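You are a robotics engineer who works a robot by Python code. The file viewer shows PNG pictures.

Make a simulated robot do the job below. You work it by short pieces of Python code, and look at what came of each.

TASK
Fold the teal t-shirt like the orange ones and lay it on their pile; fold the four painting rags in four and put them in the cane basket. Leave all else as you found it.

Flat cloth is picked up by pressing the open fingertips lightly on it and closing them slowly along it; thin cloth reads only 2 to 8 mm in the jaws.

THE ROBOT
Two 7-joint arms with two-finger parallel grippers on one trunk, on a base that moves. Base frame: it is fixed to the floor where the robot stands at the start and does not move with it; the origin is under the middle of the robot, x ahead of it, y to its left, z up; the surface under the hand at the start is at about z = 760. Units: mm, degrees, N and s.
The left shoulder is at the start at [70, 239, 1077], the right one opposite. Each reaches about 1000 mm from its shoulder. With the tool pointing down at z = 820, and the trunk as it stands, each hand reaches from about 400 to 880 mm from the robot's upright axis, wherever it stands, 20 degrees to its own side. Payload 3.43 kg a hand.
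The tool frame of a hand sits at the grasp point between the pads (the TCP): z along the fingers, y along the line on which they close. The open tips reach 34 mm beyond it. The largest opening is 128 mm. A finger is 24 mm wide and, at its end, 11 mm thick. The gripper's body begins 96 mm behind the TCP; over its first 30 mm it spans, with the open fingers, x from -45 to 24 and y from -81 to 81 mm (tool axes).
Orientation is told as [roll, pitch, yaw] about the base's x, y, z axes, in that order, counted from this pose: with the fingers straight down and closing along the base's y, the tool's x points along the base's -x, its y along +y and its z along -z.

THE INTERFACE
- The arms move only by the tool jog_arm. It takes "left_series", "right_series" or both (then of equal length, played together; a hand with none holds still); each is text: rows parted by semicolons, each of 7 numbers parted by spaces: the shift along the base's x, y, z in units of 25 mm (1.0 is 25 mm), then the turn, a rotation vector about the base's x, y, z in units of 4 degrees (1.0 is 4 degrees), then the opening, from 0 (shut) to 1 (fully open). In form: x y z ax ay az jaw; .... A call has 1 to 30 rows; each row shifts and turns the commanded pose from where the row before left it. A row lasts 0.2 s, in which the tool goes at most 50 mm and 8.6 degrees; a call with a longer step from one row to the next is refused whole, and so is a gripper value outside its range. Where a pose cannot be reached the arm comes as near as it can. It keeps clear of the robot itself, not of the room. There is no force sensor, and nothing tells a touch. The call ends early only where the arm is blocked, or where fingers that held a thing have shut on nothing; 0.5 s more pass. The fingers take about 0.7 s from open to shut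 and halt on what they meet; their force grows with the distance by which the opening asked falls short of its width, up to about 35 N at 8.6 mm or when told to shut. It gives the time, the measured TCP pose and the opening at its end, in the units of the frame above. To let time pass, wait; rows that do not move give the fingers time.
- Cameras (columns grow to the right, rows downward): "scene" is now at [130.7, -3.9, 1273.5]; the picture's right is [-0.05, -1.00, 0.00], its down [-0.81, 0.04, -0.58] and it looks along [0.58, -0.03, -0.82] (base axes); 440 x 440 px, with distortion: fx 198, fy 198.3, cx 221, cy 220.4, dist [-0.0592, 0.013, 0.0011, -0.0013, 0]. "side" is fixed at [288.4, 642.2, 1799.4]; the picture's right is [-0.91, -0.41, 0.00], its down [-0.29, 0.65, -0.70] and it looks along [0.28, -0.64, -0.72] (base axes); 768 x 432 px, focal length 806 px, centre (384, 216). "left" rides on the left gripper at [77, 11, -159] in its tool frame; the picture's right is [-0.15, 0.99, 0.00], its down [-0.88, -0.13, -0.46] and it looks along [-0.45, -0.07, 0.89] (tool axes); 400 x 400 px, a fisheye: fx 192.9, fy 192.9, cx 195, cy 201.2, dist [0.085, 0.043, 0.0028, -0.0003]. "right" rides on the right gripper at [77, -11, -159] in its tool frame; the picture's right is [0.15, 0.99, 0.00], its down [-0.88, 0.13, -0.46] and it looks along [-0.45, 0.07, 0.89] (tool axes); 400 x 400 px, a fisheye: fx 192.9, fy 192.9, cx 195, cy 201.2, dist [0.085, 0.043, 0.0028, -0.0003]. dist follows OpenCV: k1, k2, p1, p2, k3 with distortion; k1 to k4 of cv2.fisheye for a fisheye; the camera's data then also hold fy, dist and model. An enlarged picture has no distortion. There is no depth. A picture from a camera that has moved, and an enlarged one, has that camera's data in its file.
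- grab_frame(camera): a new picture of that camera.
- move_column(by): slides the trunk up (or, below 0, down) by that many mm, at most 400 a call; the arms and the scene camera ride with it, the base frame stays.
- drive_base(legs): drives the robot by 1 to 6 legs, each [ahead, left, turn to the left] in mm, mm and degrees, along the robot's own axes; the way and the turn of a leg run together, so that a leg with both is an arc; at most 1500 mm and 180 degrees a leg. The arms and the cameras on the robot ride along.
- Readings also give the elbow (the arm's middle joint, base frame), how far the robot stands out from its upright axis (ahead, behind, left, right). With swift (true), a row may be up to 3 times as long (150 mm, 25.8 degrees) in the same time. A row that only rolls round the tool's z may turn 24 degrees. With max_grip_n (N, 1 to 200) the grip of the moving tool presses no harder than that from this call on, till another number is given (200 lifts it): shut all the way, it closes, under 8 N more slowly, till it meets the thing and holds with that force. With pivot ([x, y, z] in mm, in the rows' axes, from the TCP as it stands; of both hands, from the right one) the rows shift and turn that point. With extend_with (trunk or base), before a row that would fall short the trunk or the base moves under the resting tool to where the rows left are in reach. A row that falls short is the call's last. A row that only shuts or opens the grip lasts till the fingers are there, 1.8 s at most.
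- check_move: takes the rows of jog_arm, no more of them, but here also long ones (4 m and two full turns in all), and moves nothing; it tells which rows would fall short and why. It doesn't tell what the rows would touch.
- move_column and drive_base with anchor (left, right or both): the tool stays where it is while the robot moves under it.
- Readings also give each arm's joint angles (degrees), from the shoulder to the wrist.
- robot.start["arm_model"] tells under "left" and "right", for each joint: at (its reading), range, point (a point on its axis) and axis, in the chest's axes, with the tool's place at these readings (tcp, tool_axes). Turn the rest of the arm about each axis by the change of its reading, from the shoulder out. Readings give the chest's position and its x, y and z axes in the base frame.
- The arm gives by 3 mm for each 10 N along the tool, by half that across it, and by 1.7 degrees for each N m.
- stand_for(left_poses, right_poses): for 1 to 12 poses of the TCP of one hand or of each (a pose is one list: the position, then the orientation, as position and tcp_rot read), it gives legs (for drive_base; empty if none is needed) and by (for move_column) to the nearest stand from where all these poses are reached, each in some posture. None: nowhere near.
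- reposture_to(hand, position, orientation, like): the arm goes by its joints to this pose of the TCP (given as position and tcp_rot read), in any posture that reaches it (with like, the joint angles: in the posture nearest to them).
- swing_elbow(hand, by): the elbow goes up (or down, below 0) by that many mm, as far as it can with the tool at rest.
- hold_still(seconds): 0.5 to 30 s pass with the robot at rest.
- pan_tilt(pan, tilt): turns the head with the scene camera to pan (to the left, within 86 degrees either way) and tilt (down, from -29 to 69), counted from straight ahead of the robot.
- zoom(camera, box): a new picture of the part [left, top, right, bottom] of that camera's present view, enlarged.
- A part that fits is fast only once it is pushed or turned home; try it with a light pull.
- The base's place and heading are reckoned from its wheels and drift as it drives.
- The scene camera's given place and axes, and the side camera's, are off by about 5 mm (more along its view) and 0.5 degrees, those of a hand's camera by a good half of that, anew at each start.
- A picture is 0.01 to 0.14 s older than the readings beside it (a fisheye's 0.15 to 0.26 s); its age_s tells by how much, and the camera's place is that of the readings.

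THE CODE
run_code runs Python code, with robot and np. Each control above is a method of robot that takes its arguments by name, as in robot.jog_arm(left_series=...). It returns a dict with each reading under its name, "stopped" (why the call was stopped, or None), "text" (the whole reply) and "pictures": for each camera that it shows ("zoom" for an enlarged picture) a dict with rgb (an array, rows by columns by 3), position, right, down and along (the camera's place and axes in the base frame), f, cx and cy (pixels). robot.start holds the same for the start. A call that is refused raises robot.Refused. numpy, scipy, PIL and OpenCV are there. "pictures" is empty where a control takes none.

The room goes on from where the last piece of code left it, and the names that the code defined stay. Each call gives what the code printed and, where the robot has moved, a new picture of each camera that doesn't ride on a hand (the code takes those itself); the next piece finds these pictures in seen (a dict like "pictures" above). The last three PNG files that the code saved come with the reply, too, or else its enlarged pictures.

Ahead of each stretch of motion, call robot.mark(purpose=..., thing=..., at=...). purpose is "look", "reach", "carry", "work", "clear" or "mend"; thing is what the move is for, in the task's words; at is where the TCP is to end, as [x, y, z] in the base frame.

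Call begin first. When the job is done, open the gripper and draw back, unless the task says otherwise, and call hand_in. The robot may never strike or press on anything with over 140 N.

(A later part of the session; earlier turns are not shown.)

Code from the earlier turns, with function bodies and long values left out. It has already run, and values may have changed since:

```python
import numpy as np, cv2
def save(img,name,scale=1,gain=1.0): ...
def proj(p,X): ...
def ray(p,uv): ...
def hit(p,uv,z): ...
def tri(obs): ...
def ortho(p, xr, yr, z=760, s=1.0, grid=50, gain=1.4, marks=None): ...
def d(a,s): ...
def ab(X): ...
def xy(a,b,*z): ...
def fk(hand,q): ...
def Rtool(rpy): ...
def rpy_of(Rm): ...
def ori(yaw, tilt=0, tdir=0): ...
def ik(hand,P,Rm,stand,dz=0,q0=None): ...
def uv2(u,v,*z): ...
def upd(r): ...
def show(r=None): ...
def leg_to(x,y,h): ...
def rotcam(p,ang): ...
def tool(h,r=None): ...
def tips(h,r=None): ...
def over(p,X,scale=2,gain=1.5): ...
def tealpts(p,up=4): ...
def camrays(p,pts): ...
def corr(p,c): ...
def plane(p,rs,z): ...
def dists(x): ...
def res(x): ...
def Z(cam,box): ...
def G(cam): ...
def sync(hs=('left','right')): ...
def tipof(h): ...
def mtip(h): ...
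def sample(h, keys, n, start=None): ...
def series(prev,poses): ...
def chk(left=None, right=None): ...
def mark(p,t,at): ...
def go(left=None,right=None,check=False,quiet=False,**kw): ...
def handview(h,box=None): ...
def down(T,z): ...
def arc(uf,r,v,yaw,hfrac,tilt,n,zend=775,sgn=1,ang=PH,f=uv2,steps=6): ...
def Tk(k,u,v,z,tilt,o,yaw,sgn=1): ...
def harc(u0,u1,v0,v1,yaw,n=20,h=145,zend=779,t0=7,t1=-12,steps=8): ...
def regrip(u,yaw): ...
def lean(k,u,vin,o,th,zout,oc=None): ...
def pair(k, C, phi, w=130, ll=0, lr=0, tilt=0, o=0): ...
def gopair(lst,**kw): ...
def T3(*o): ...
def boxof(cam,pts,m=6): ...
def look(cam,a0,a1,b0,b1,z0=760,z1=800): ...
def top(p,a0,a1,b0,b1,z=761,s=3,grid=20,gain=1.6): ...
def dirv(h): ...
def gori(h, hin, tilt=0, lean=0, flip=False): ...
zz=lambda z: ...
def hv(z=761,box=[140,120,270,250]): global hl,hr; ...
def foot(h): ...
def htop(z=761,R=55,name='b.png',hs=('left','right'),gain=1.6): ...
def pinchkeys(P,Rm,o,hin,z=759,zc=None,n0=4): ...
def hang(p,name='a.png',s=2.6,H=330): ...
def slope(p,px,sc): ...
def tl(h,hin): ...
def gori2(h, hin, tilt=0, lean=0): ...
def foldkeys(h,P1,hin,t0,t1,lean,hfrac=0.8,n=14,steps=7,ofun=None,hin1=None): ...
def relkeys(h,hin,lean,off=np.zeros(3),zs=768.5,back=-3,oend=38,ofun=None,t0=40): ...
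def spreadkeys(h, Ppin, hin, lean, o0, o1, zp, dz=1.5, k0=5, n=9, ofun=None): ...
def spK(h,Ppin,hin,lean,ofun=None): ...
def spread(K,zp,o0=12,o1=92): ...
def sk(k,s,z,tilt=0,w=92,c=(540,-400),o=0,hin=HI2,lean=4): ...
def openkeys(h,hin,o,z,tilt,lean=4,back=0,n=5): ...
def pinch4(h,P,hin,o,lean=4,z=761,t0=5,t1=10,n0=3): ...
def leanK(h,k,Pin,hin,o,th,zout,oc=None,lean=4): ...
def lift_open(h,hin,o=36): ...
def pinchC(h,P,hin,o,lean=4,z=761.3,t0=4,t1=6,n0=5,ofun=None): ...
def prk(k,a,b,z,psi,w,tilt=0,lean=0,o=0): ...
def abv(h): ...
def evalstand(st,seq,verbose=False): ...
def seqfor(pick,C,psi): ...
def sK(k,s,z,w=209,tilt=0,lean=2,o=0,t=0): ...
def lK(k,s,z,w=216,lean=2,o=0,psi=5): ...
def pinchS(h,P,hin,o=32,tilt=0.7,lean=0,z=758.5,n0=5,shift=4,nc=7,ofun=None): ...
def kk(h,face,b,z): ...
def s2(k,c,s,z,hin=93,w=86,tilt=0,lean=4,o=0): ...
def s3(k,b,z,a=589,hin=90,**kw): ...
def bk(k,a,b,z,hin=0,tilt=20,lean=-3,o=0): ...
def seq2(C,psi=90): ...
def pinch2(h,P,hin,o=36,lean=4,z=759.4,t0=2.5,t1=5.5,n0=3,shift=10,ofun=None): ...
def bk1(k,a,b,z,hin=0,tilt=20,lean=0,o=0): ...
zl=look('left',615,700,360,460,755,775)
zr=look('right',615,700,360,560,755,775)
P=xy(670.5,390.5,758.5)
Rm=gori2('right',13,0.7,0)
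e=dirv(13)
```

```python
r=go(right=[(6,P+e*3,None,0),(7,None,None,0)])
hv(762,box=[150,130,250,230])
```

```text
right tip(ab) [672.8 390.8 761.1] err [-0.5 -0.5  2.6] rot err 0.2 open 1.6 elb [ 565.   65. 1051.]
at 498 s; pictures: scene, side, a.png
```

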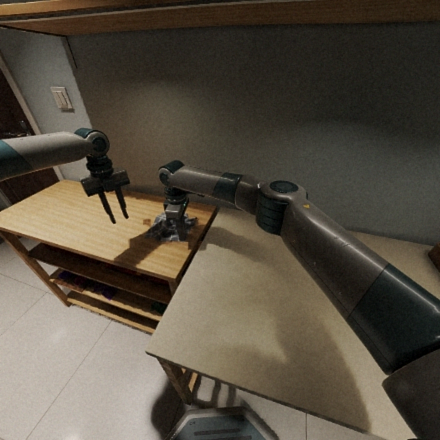

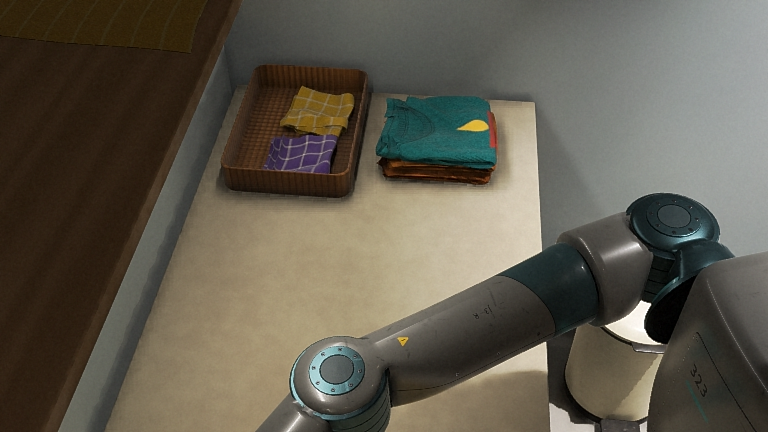

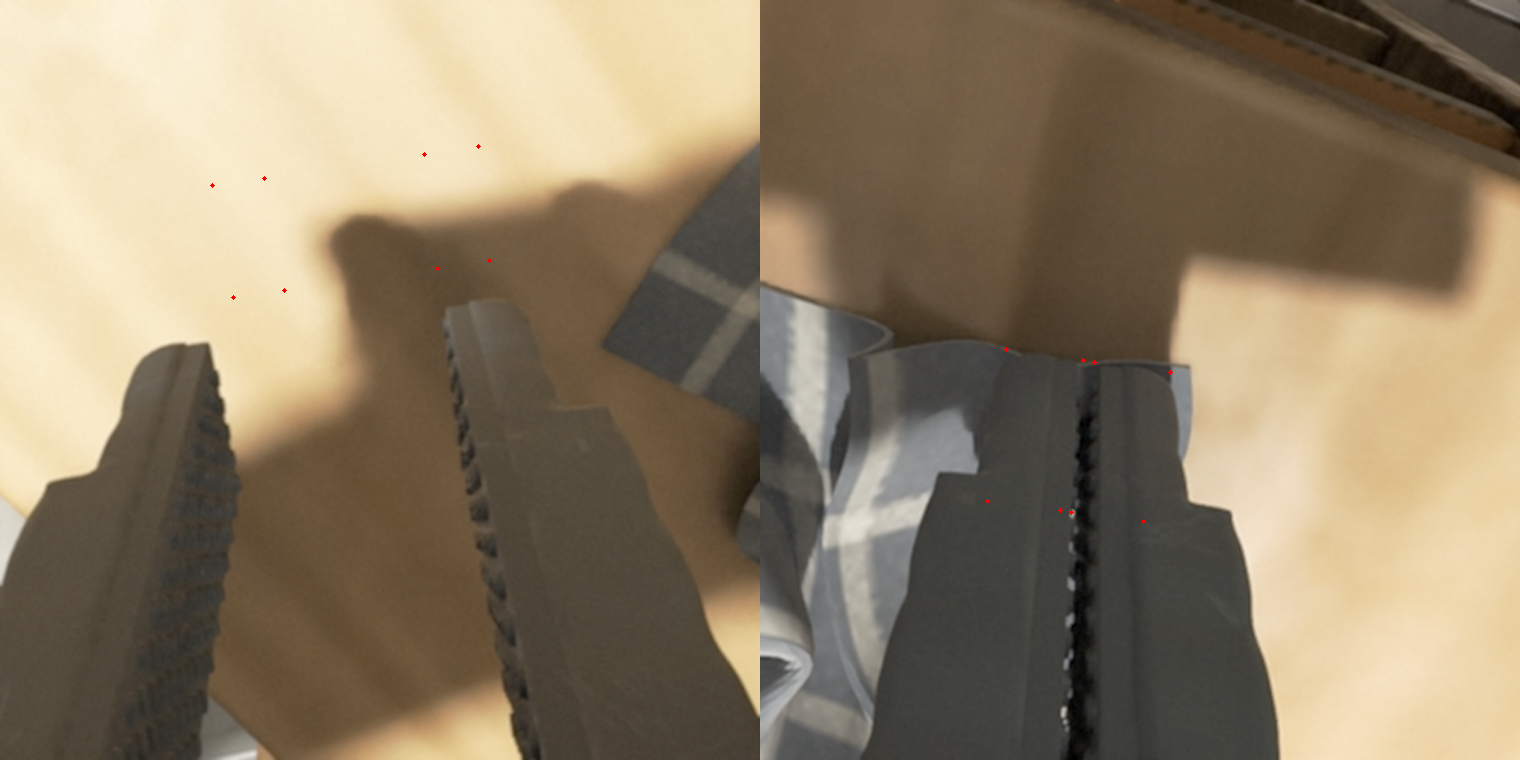

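```python
print(r['text'][:900])
z1=Z('right',[165,150,235,220]); save(z1['rgb'],'a.png',2.2,2.2)
z2=look('left',640,710,360,440,755,785); save(z2['rgb'],'b.png',2.2,1.3)
z3=look('scene',640,710,360,440,755,785); save(z3['rgb'],'c.png',2.2,1.6)
```

```text
t: 498.0
left_position: [384.2, 749.0, 894.1]
left_tcp_rot: [0.0, -0.2, -101.9]
left_opening: 32.9
left_joint angles: [104.6, 39.2, -107.4, 75.7, 103.0, -85.0, -107.2]
left_elbow: [50.0, 683.0, 1155.0]
right_position: [515.8, 582.1, 795.1]
right_tcp_rot: [-0.5, -0.1, 121.2]
right_opening: 1.6
right_joint angles: [86.6, -7.3, -90.9, 49.4, 87.3, -86.9, -25.0]
right_elbow: [516.0, 239.0, 1051.0]
right joints allow a turn about the tool's z of: [200.0, -140.0]
trunk travel left (down, up): [-557.0, 383.0]
robot x, y, heading: [38.5, 46.4, 39.5]
stands out: [800.0, 300.0, 570.0, 300.0]
chest position: [43.1, 49.3, 1075.6]
chest axes: [[0.7717, 0.6359, -0.0042], [-0.6359, 0.7718, -0.0017], [0.0022, 0.004, 1.0]]
head pan, tilt: [-2.8, 38.1]
at 498 s; pictures: a.png, b.png, c.png
```

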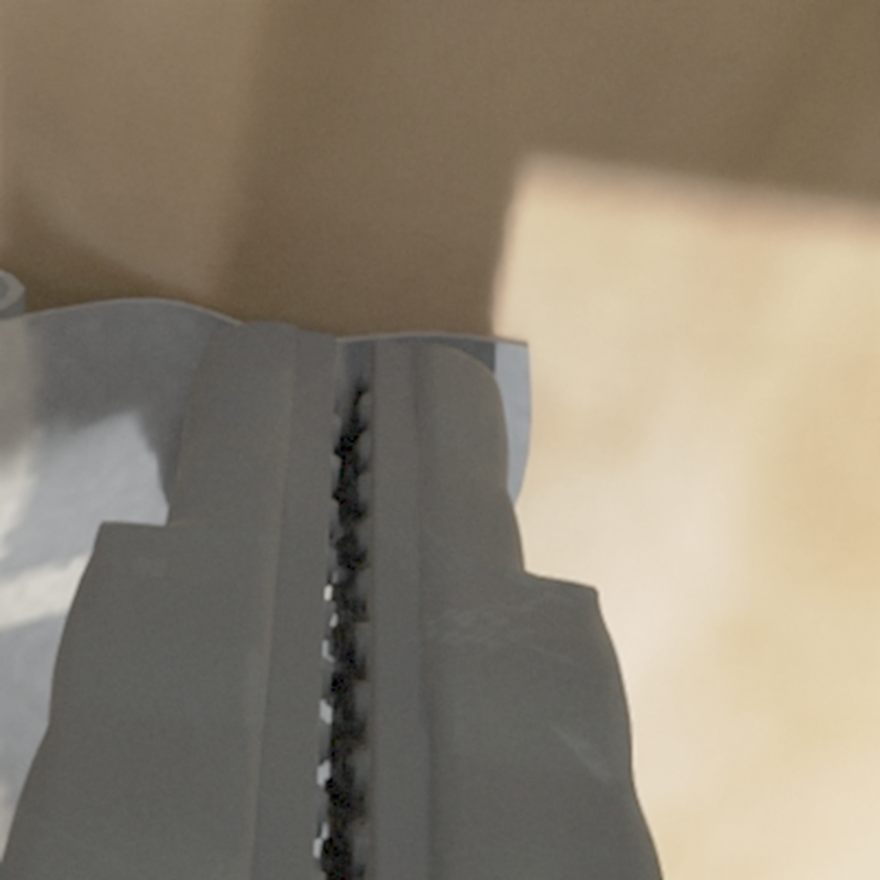

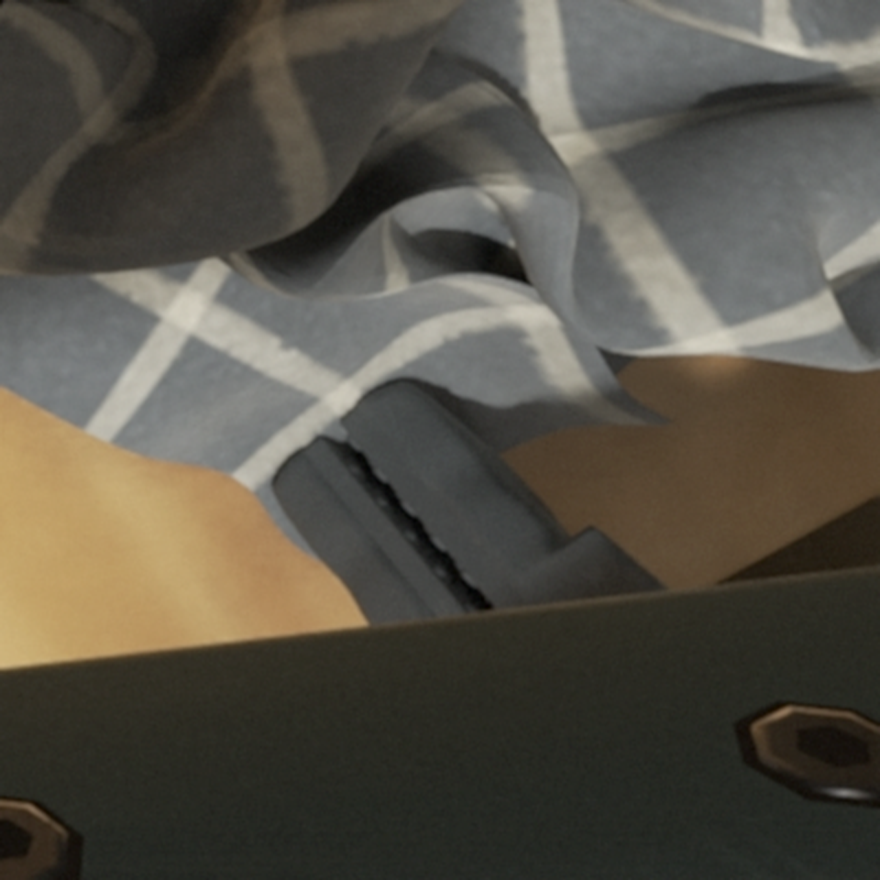

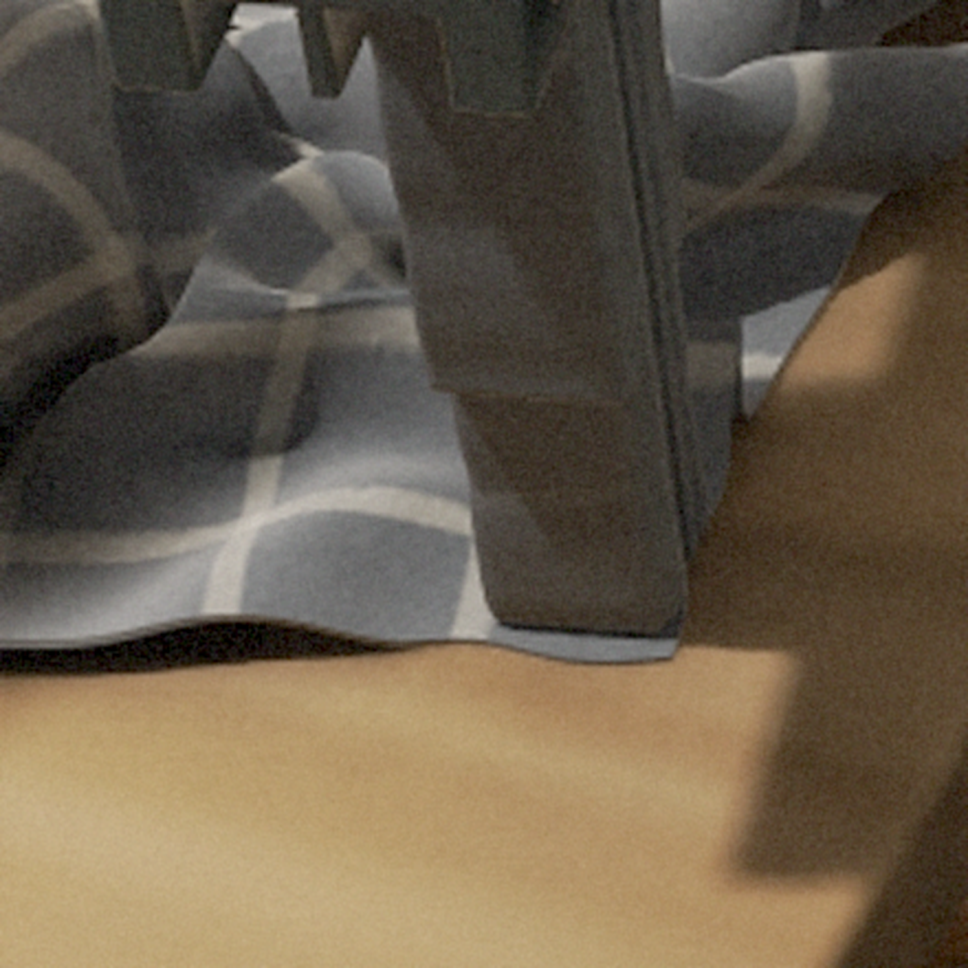

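```python
print(tl('right',13))
mark('mend','grey painting rag',xy(660,387,759))
P1=P+e*3; P2=P1-e*10; P3=P2-e*6
r=go(right=[(6,P2,None,35),(8,P2+zz(7),gori2('right',13,0,0),35),(10,P3+zz(6),None,35)])
print(tl('right',13))
hv(762,box=[140,120,260,240]); htop(761.5,R=45,hs=('right',),gain=1.5)
```

```text
tilt 0.5 lean 0.1
right tip(ab) [658.6 387.1 763.8] err [ 0.9 -0.2 -0.7] rot err 0.2 open 34.7 elb [ 570.   57. 1051.]
tilt -0.1 lean -0.1
at 501 s; pictures: scene, side, a.png, b.png
```

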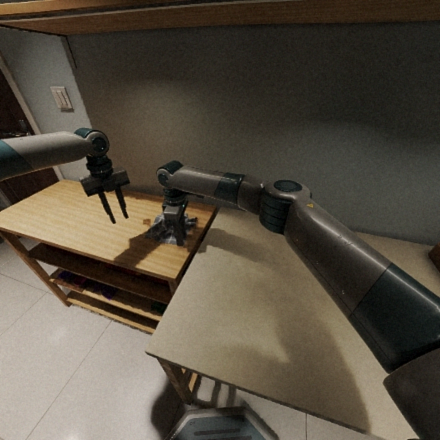

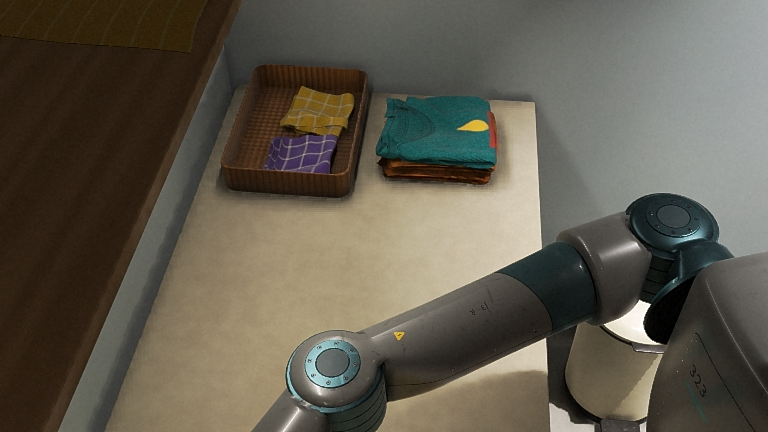

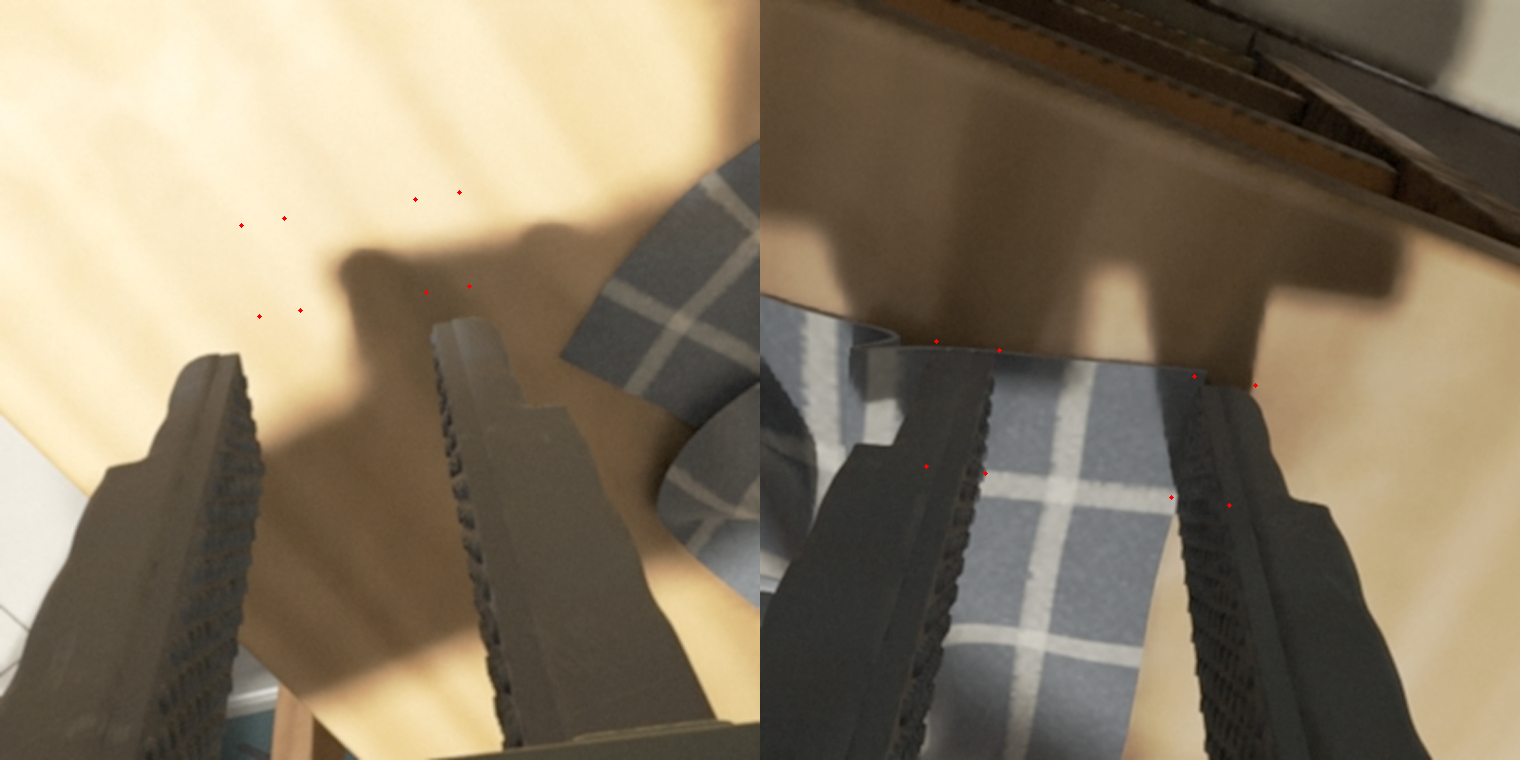

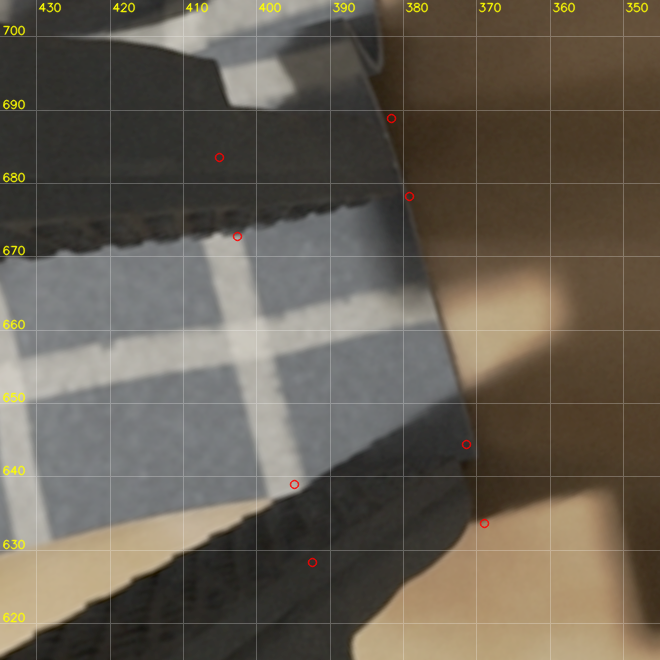

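```python
P=tipof('right')+e*4.5+dirv(103)*0.8
r=go(right=pinchS('right',P,13,o=35,tilt=0,n0=2,shift=3,z=758.3,ofun=gori2))
print(tl('right',13))
hv(762,box=[150,130,250,230])
```

```text
right tip(ab) [665.4 389.9 761.1] err [0.4 0.  2.8] rot err 0.2 open 1.4 elb [ 566.   64. 1049.]
tilt -0.1 lean -0.1
at 504 s; pictures: scene, side, a.png
```

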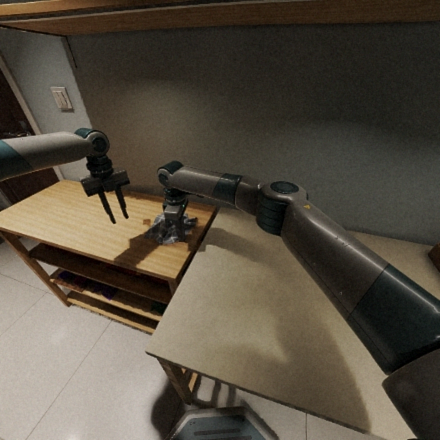

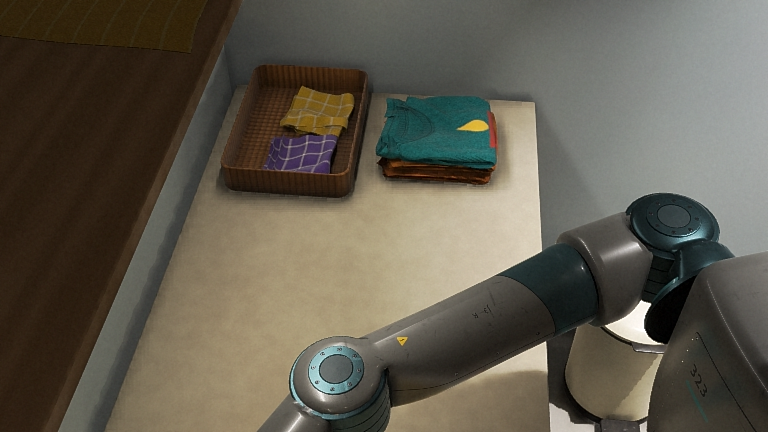

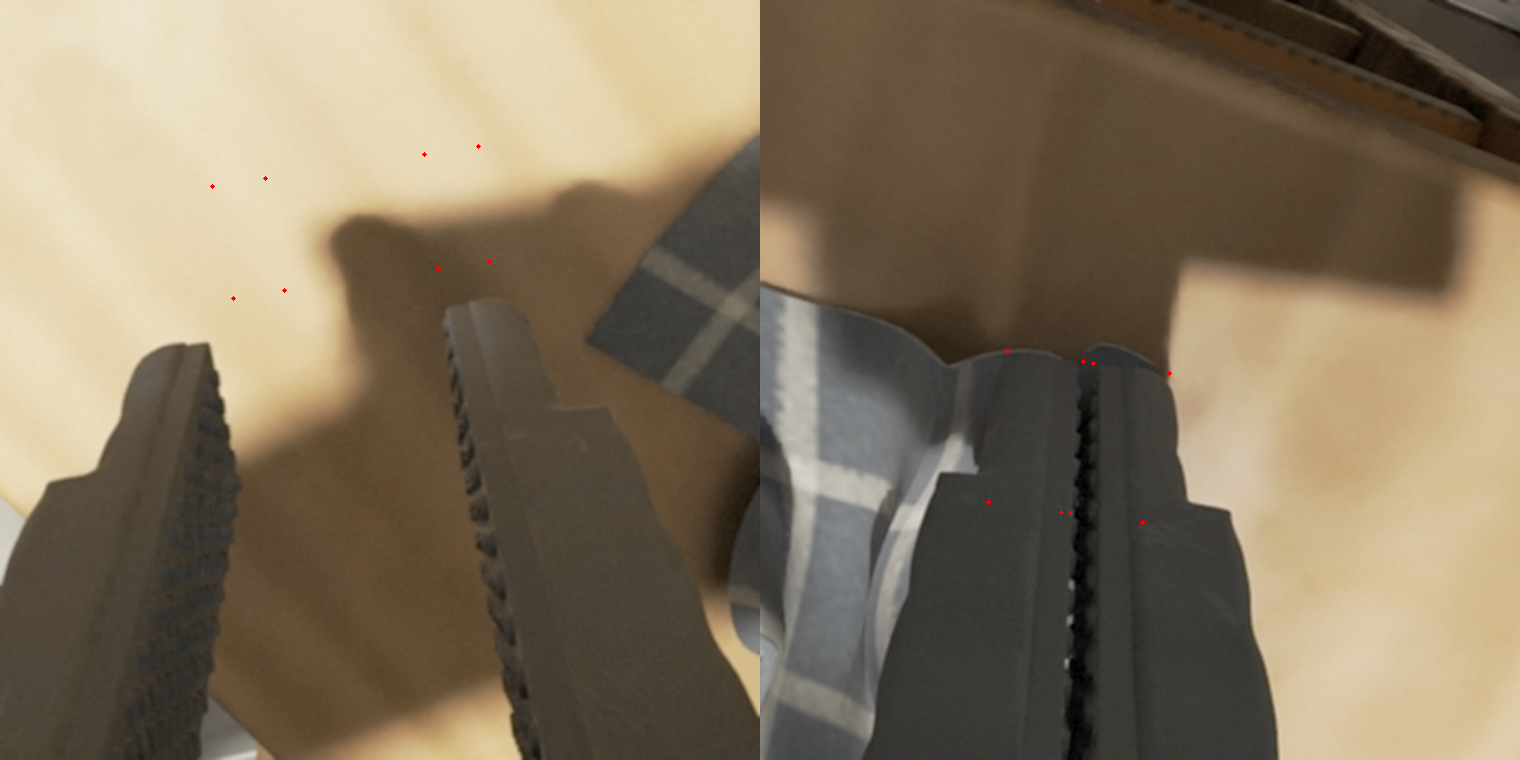

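```python
z1=Z('right',[165,150,235,220]); save(z1['rgb'],'a.png',2.2,2.4)
z2=look('left',630,710,360,440,755,785); save(z2['rgb'],'b.png',2.2,1.3)
z3=look('scene',630,710,360,440,755,785); save(z3['rgb'],'c.png',2.2,1.6)
```

```text
at 504 s; pictures: a.png, b.png, c.png
```

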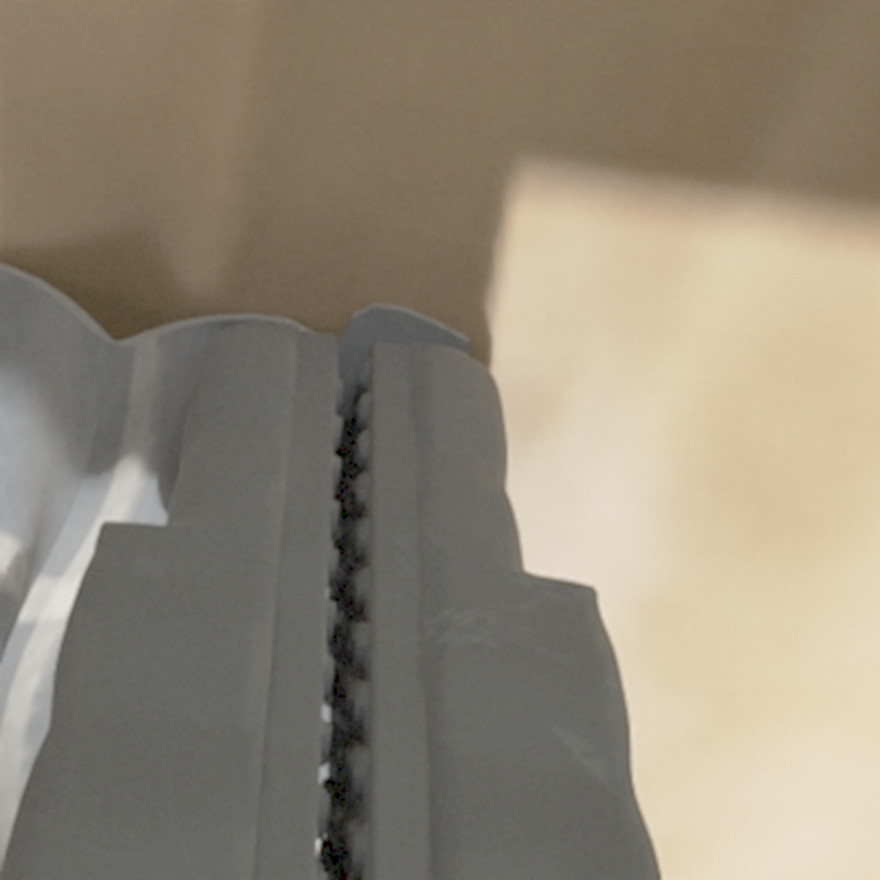

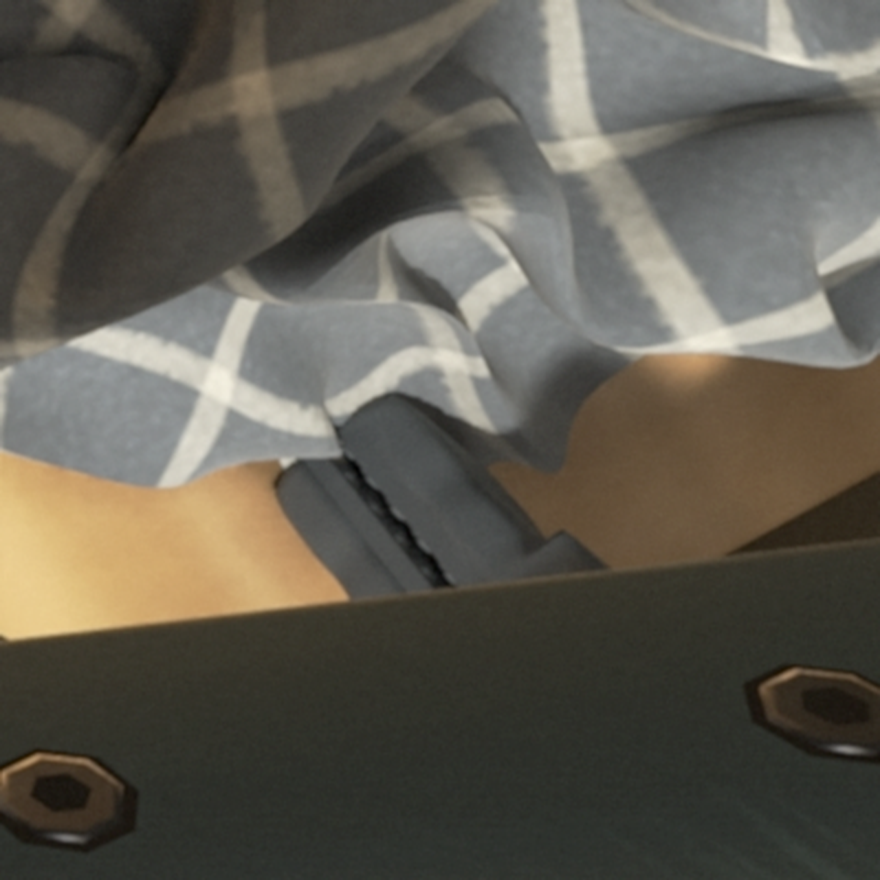

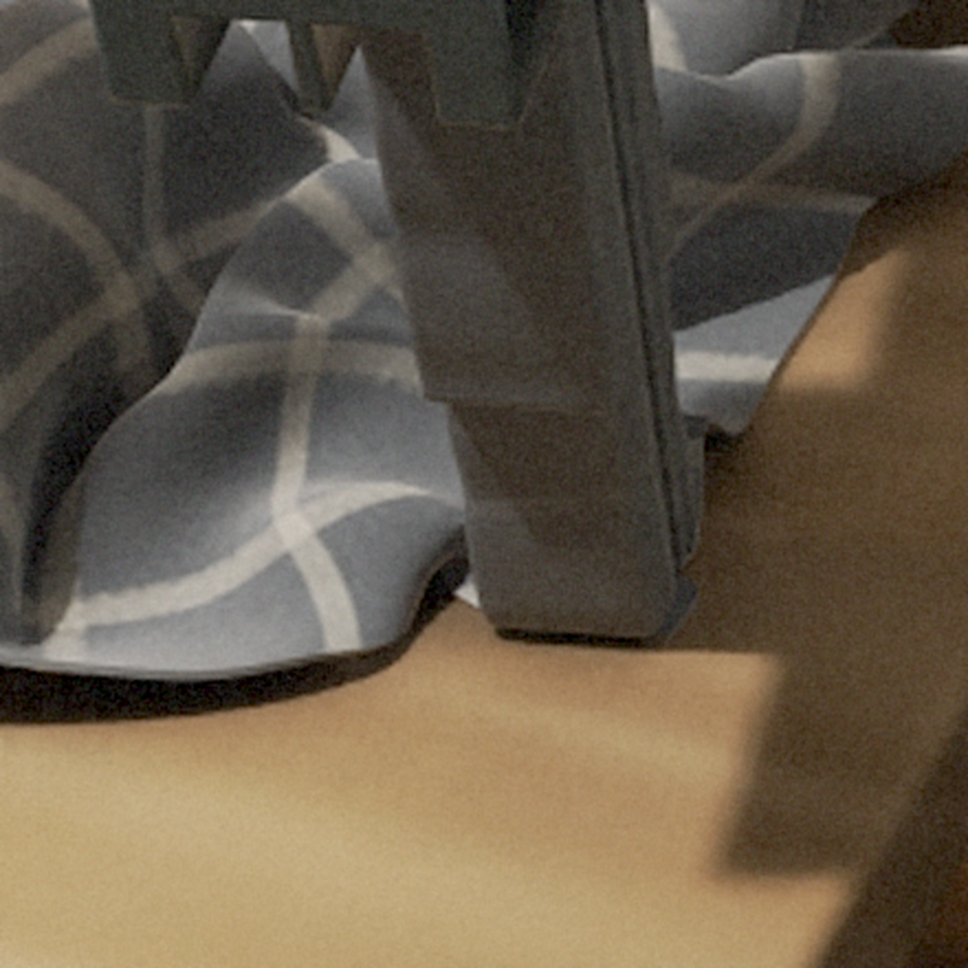

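```python
r=go(right=[(3,tipof('right')+zz(15)-dirv(103)*5,None,0)])
z1=Z('right',[150,130,250,230]); save(z1['rgb'],'a.png',2.2,2.0)
z2=look('left',630,710,360,440,755,785); save(z2['rgb'],'b.png',2.2,1.3)
z3=look('scene',630,710,360,440,755,785); save(z3['rgb'],'c.png',2.2,1.6)
```

```text
right tip(ab) [667.2 384.4 772.9] err [ 1.3 -0.4 -0.4] rot err 0.3 open 1.4 elb [ 571.   57. 1055.]
at 505 s; pictures: scene, side, a.png, b.png, c.png
```

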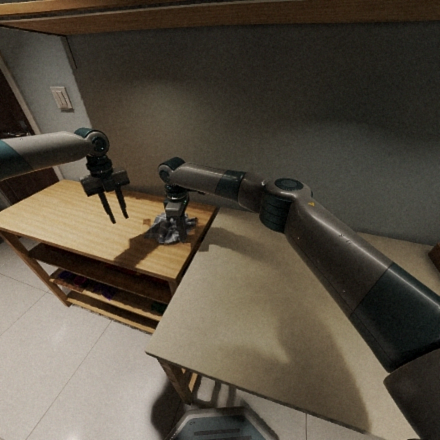

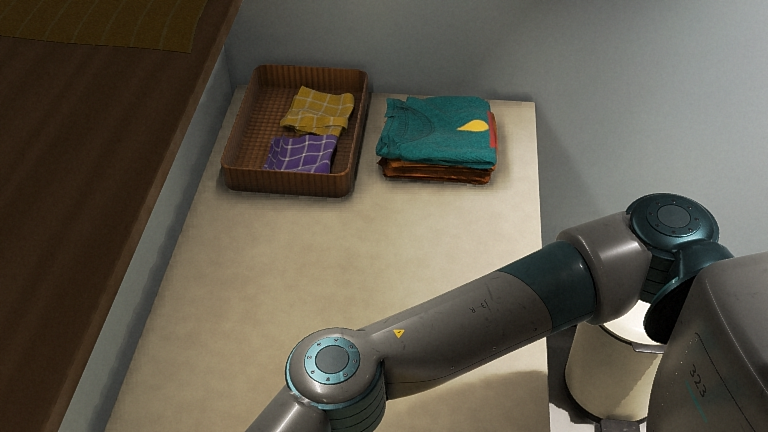

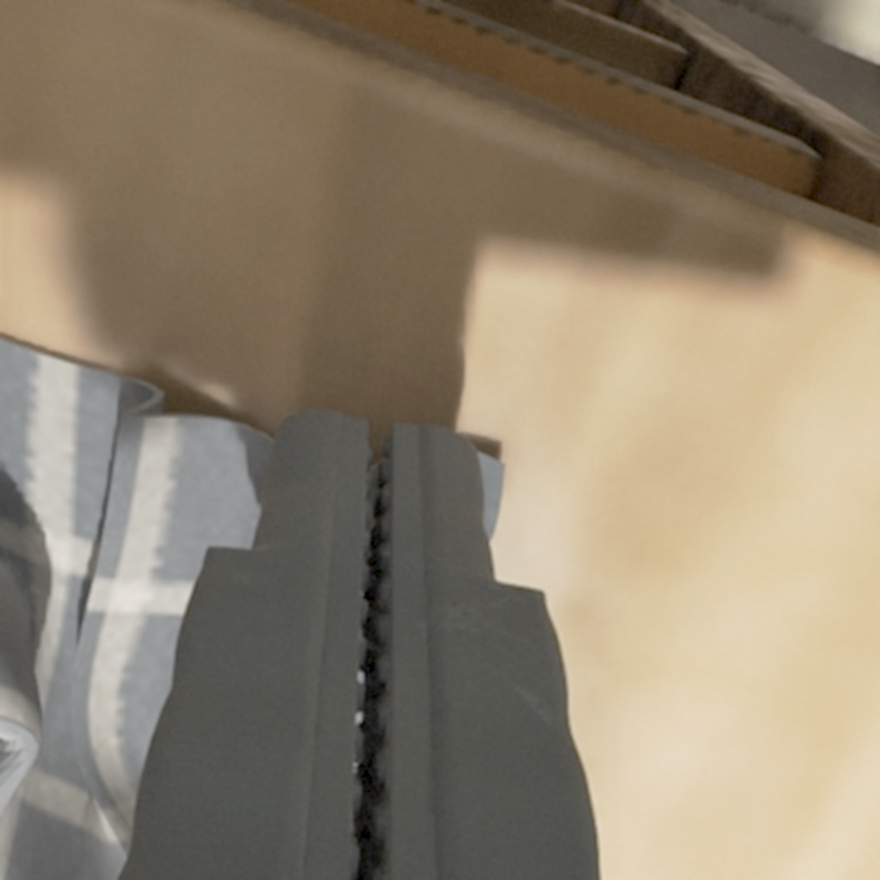

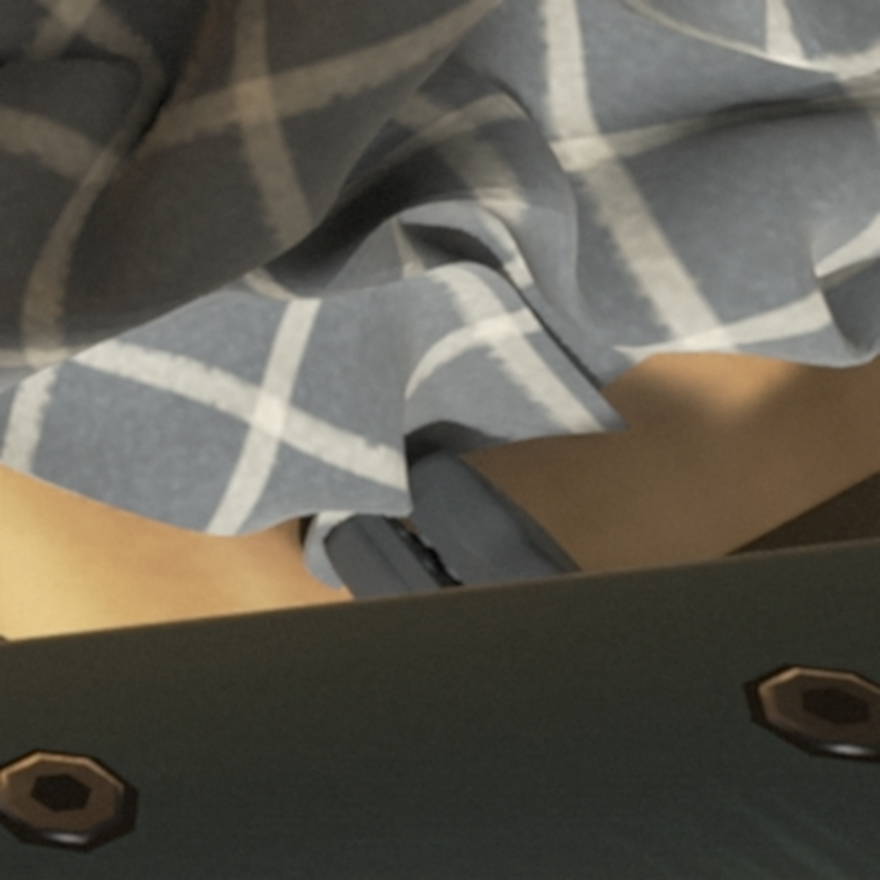

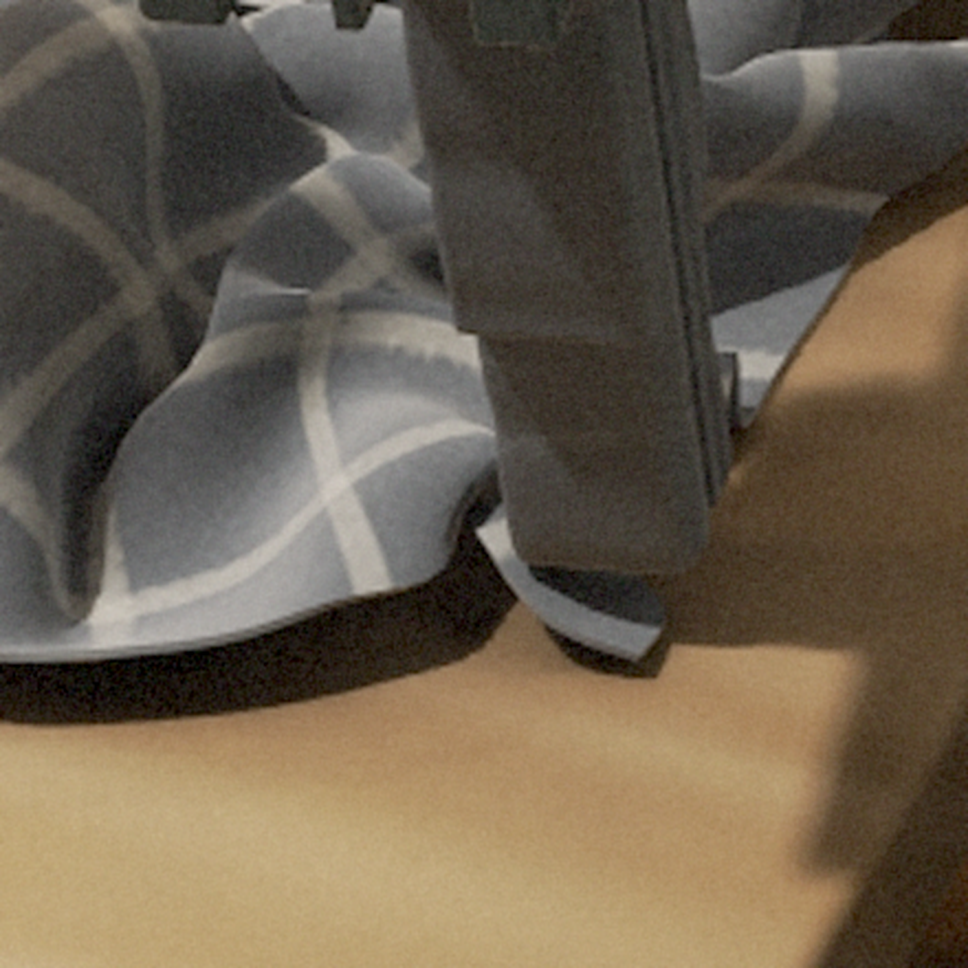

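```python
mark('work','grey painting rag',xy(672,268,776))
go(right=[(10,xy(672,268,776),gori2('right',8,0,0),0)],
   left=[(10,xy(650,525,825),gori('left',186,0,0),32)])
hv(762,box=[100,80,320,280]); 
zl=look('left',600,830,250,580,760,790); s_=look('scene',600,830,250,580,760,790)
save(top(zl,600,840,250,590,z=762,s=3.2,gain=1.3,grid=10),'b.png')
save(s_['rgb'],'c.png',2.2,1.5)
```

```text
left tip(ab) [649.7 525.3 824.8] err [-0.4  0.2 -0.2] rot err 0.1 open 32.9 elb [ 316.  593. 1146.]
right tip(ab) [672.5 267.4 775.3] err [ 0.6 -0.5 -0.7] rot err 0.2 open 1.4 elb [ 623.  -71. 1057.]
at 508 s; pictures: scene, side, a.png, b.png, c.png
```

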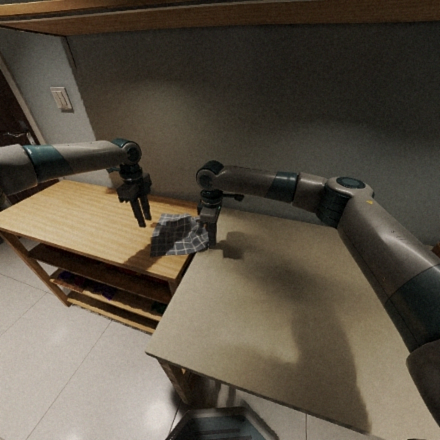

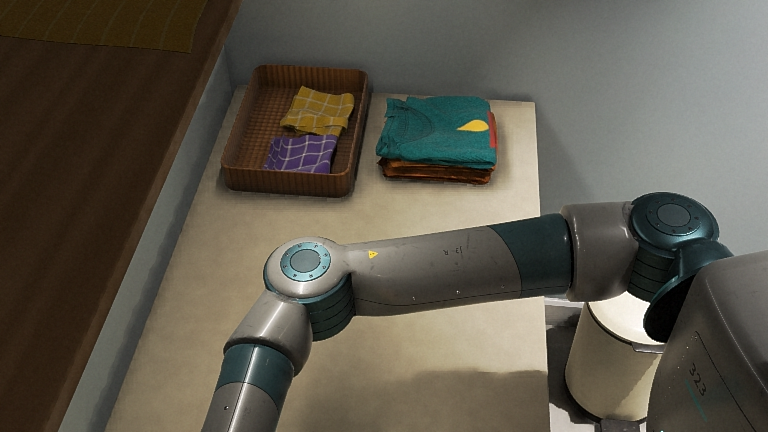

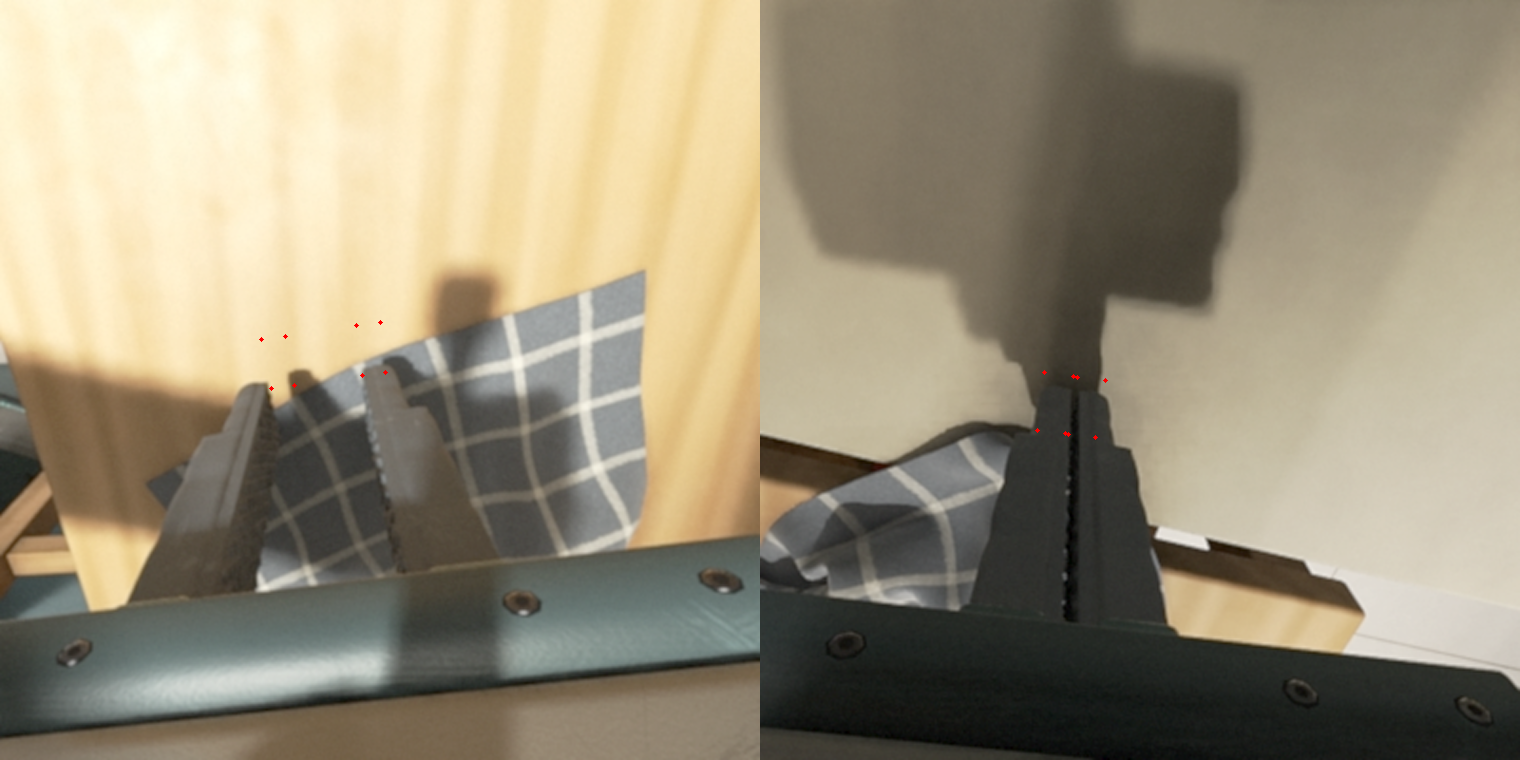

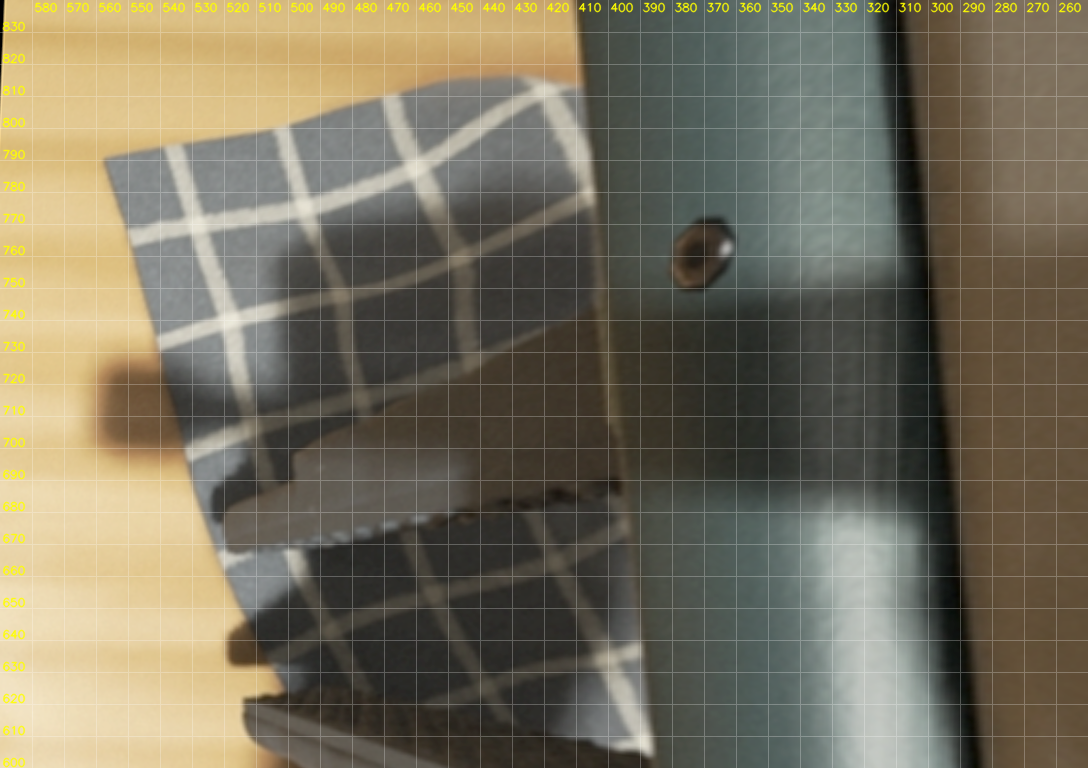

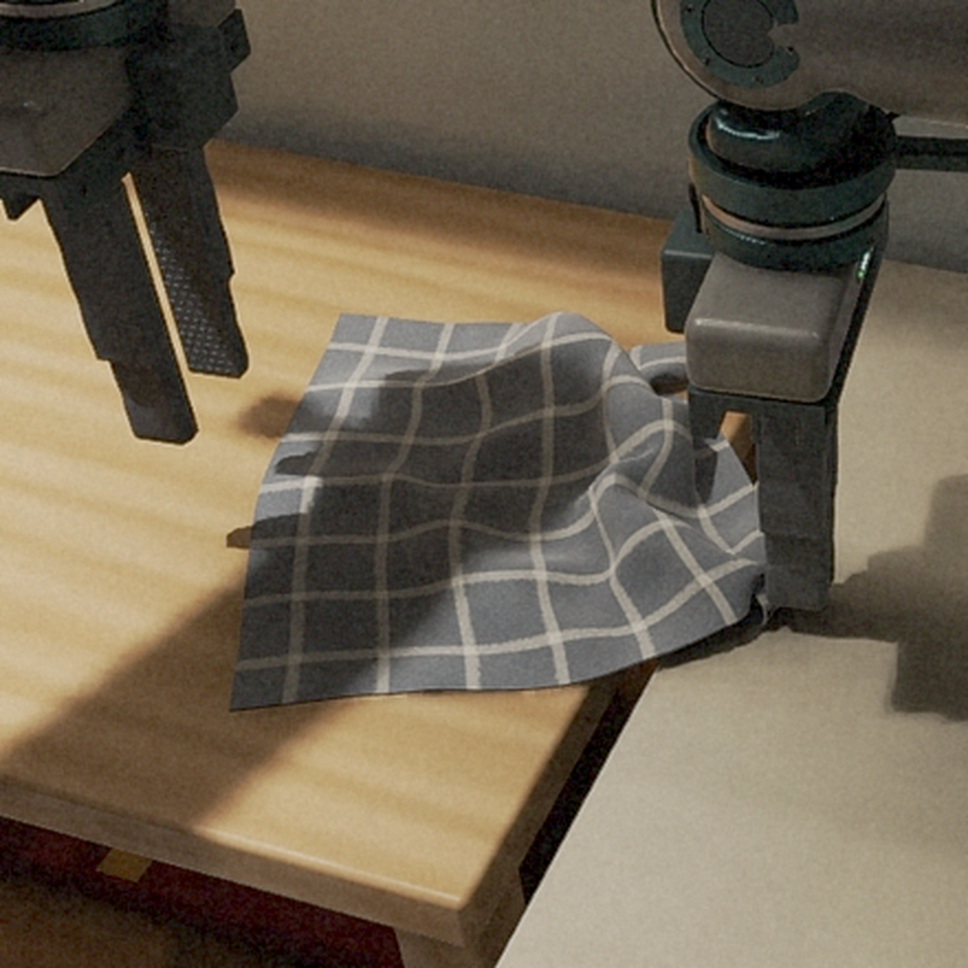

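```python
zl=look('left',550,650,420,530,760,765); zs=look('scene',550,650,420,530,760,765)
save(np.hstack([top(zl,550,660,410,530,z=761.3,s=6,gain=1.5,grid=10),top(zs,550,660,410,530,z=761.3,s=6,gain=1.7,grid=10)]),'a.png')
z3=look('scene',640,710,245,320,755,790); save(z3['rgb'],'c.png',2.2,1.9)
z1=Z('right',[150,150,250,250]); save(z1['rgb'],'b.png',2.2,1.8)
```

```text
at 508 s; pictures: a.png, c.png, b.png
```

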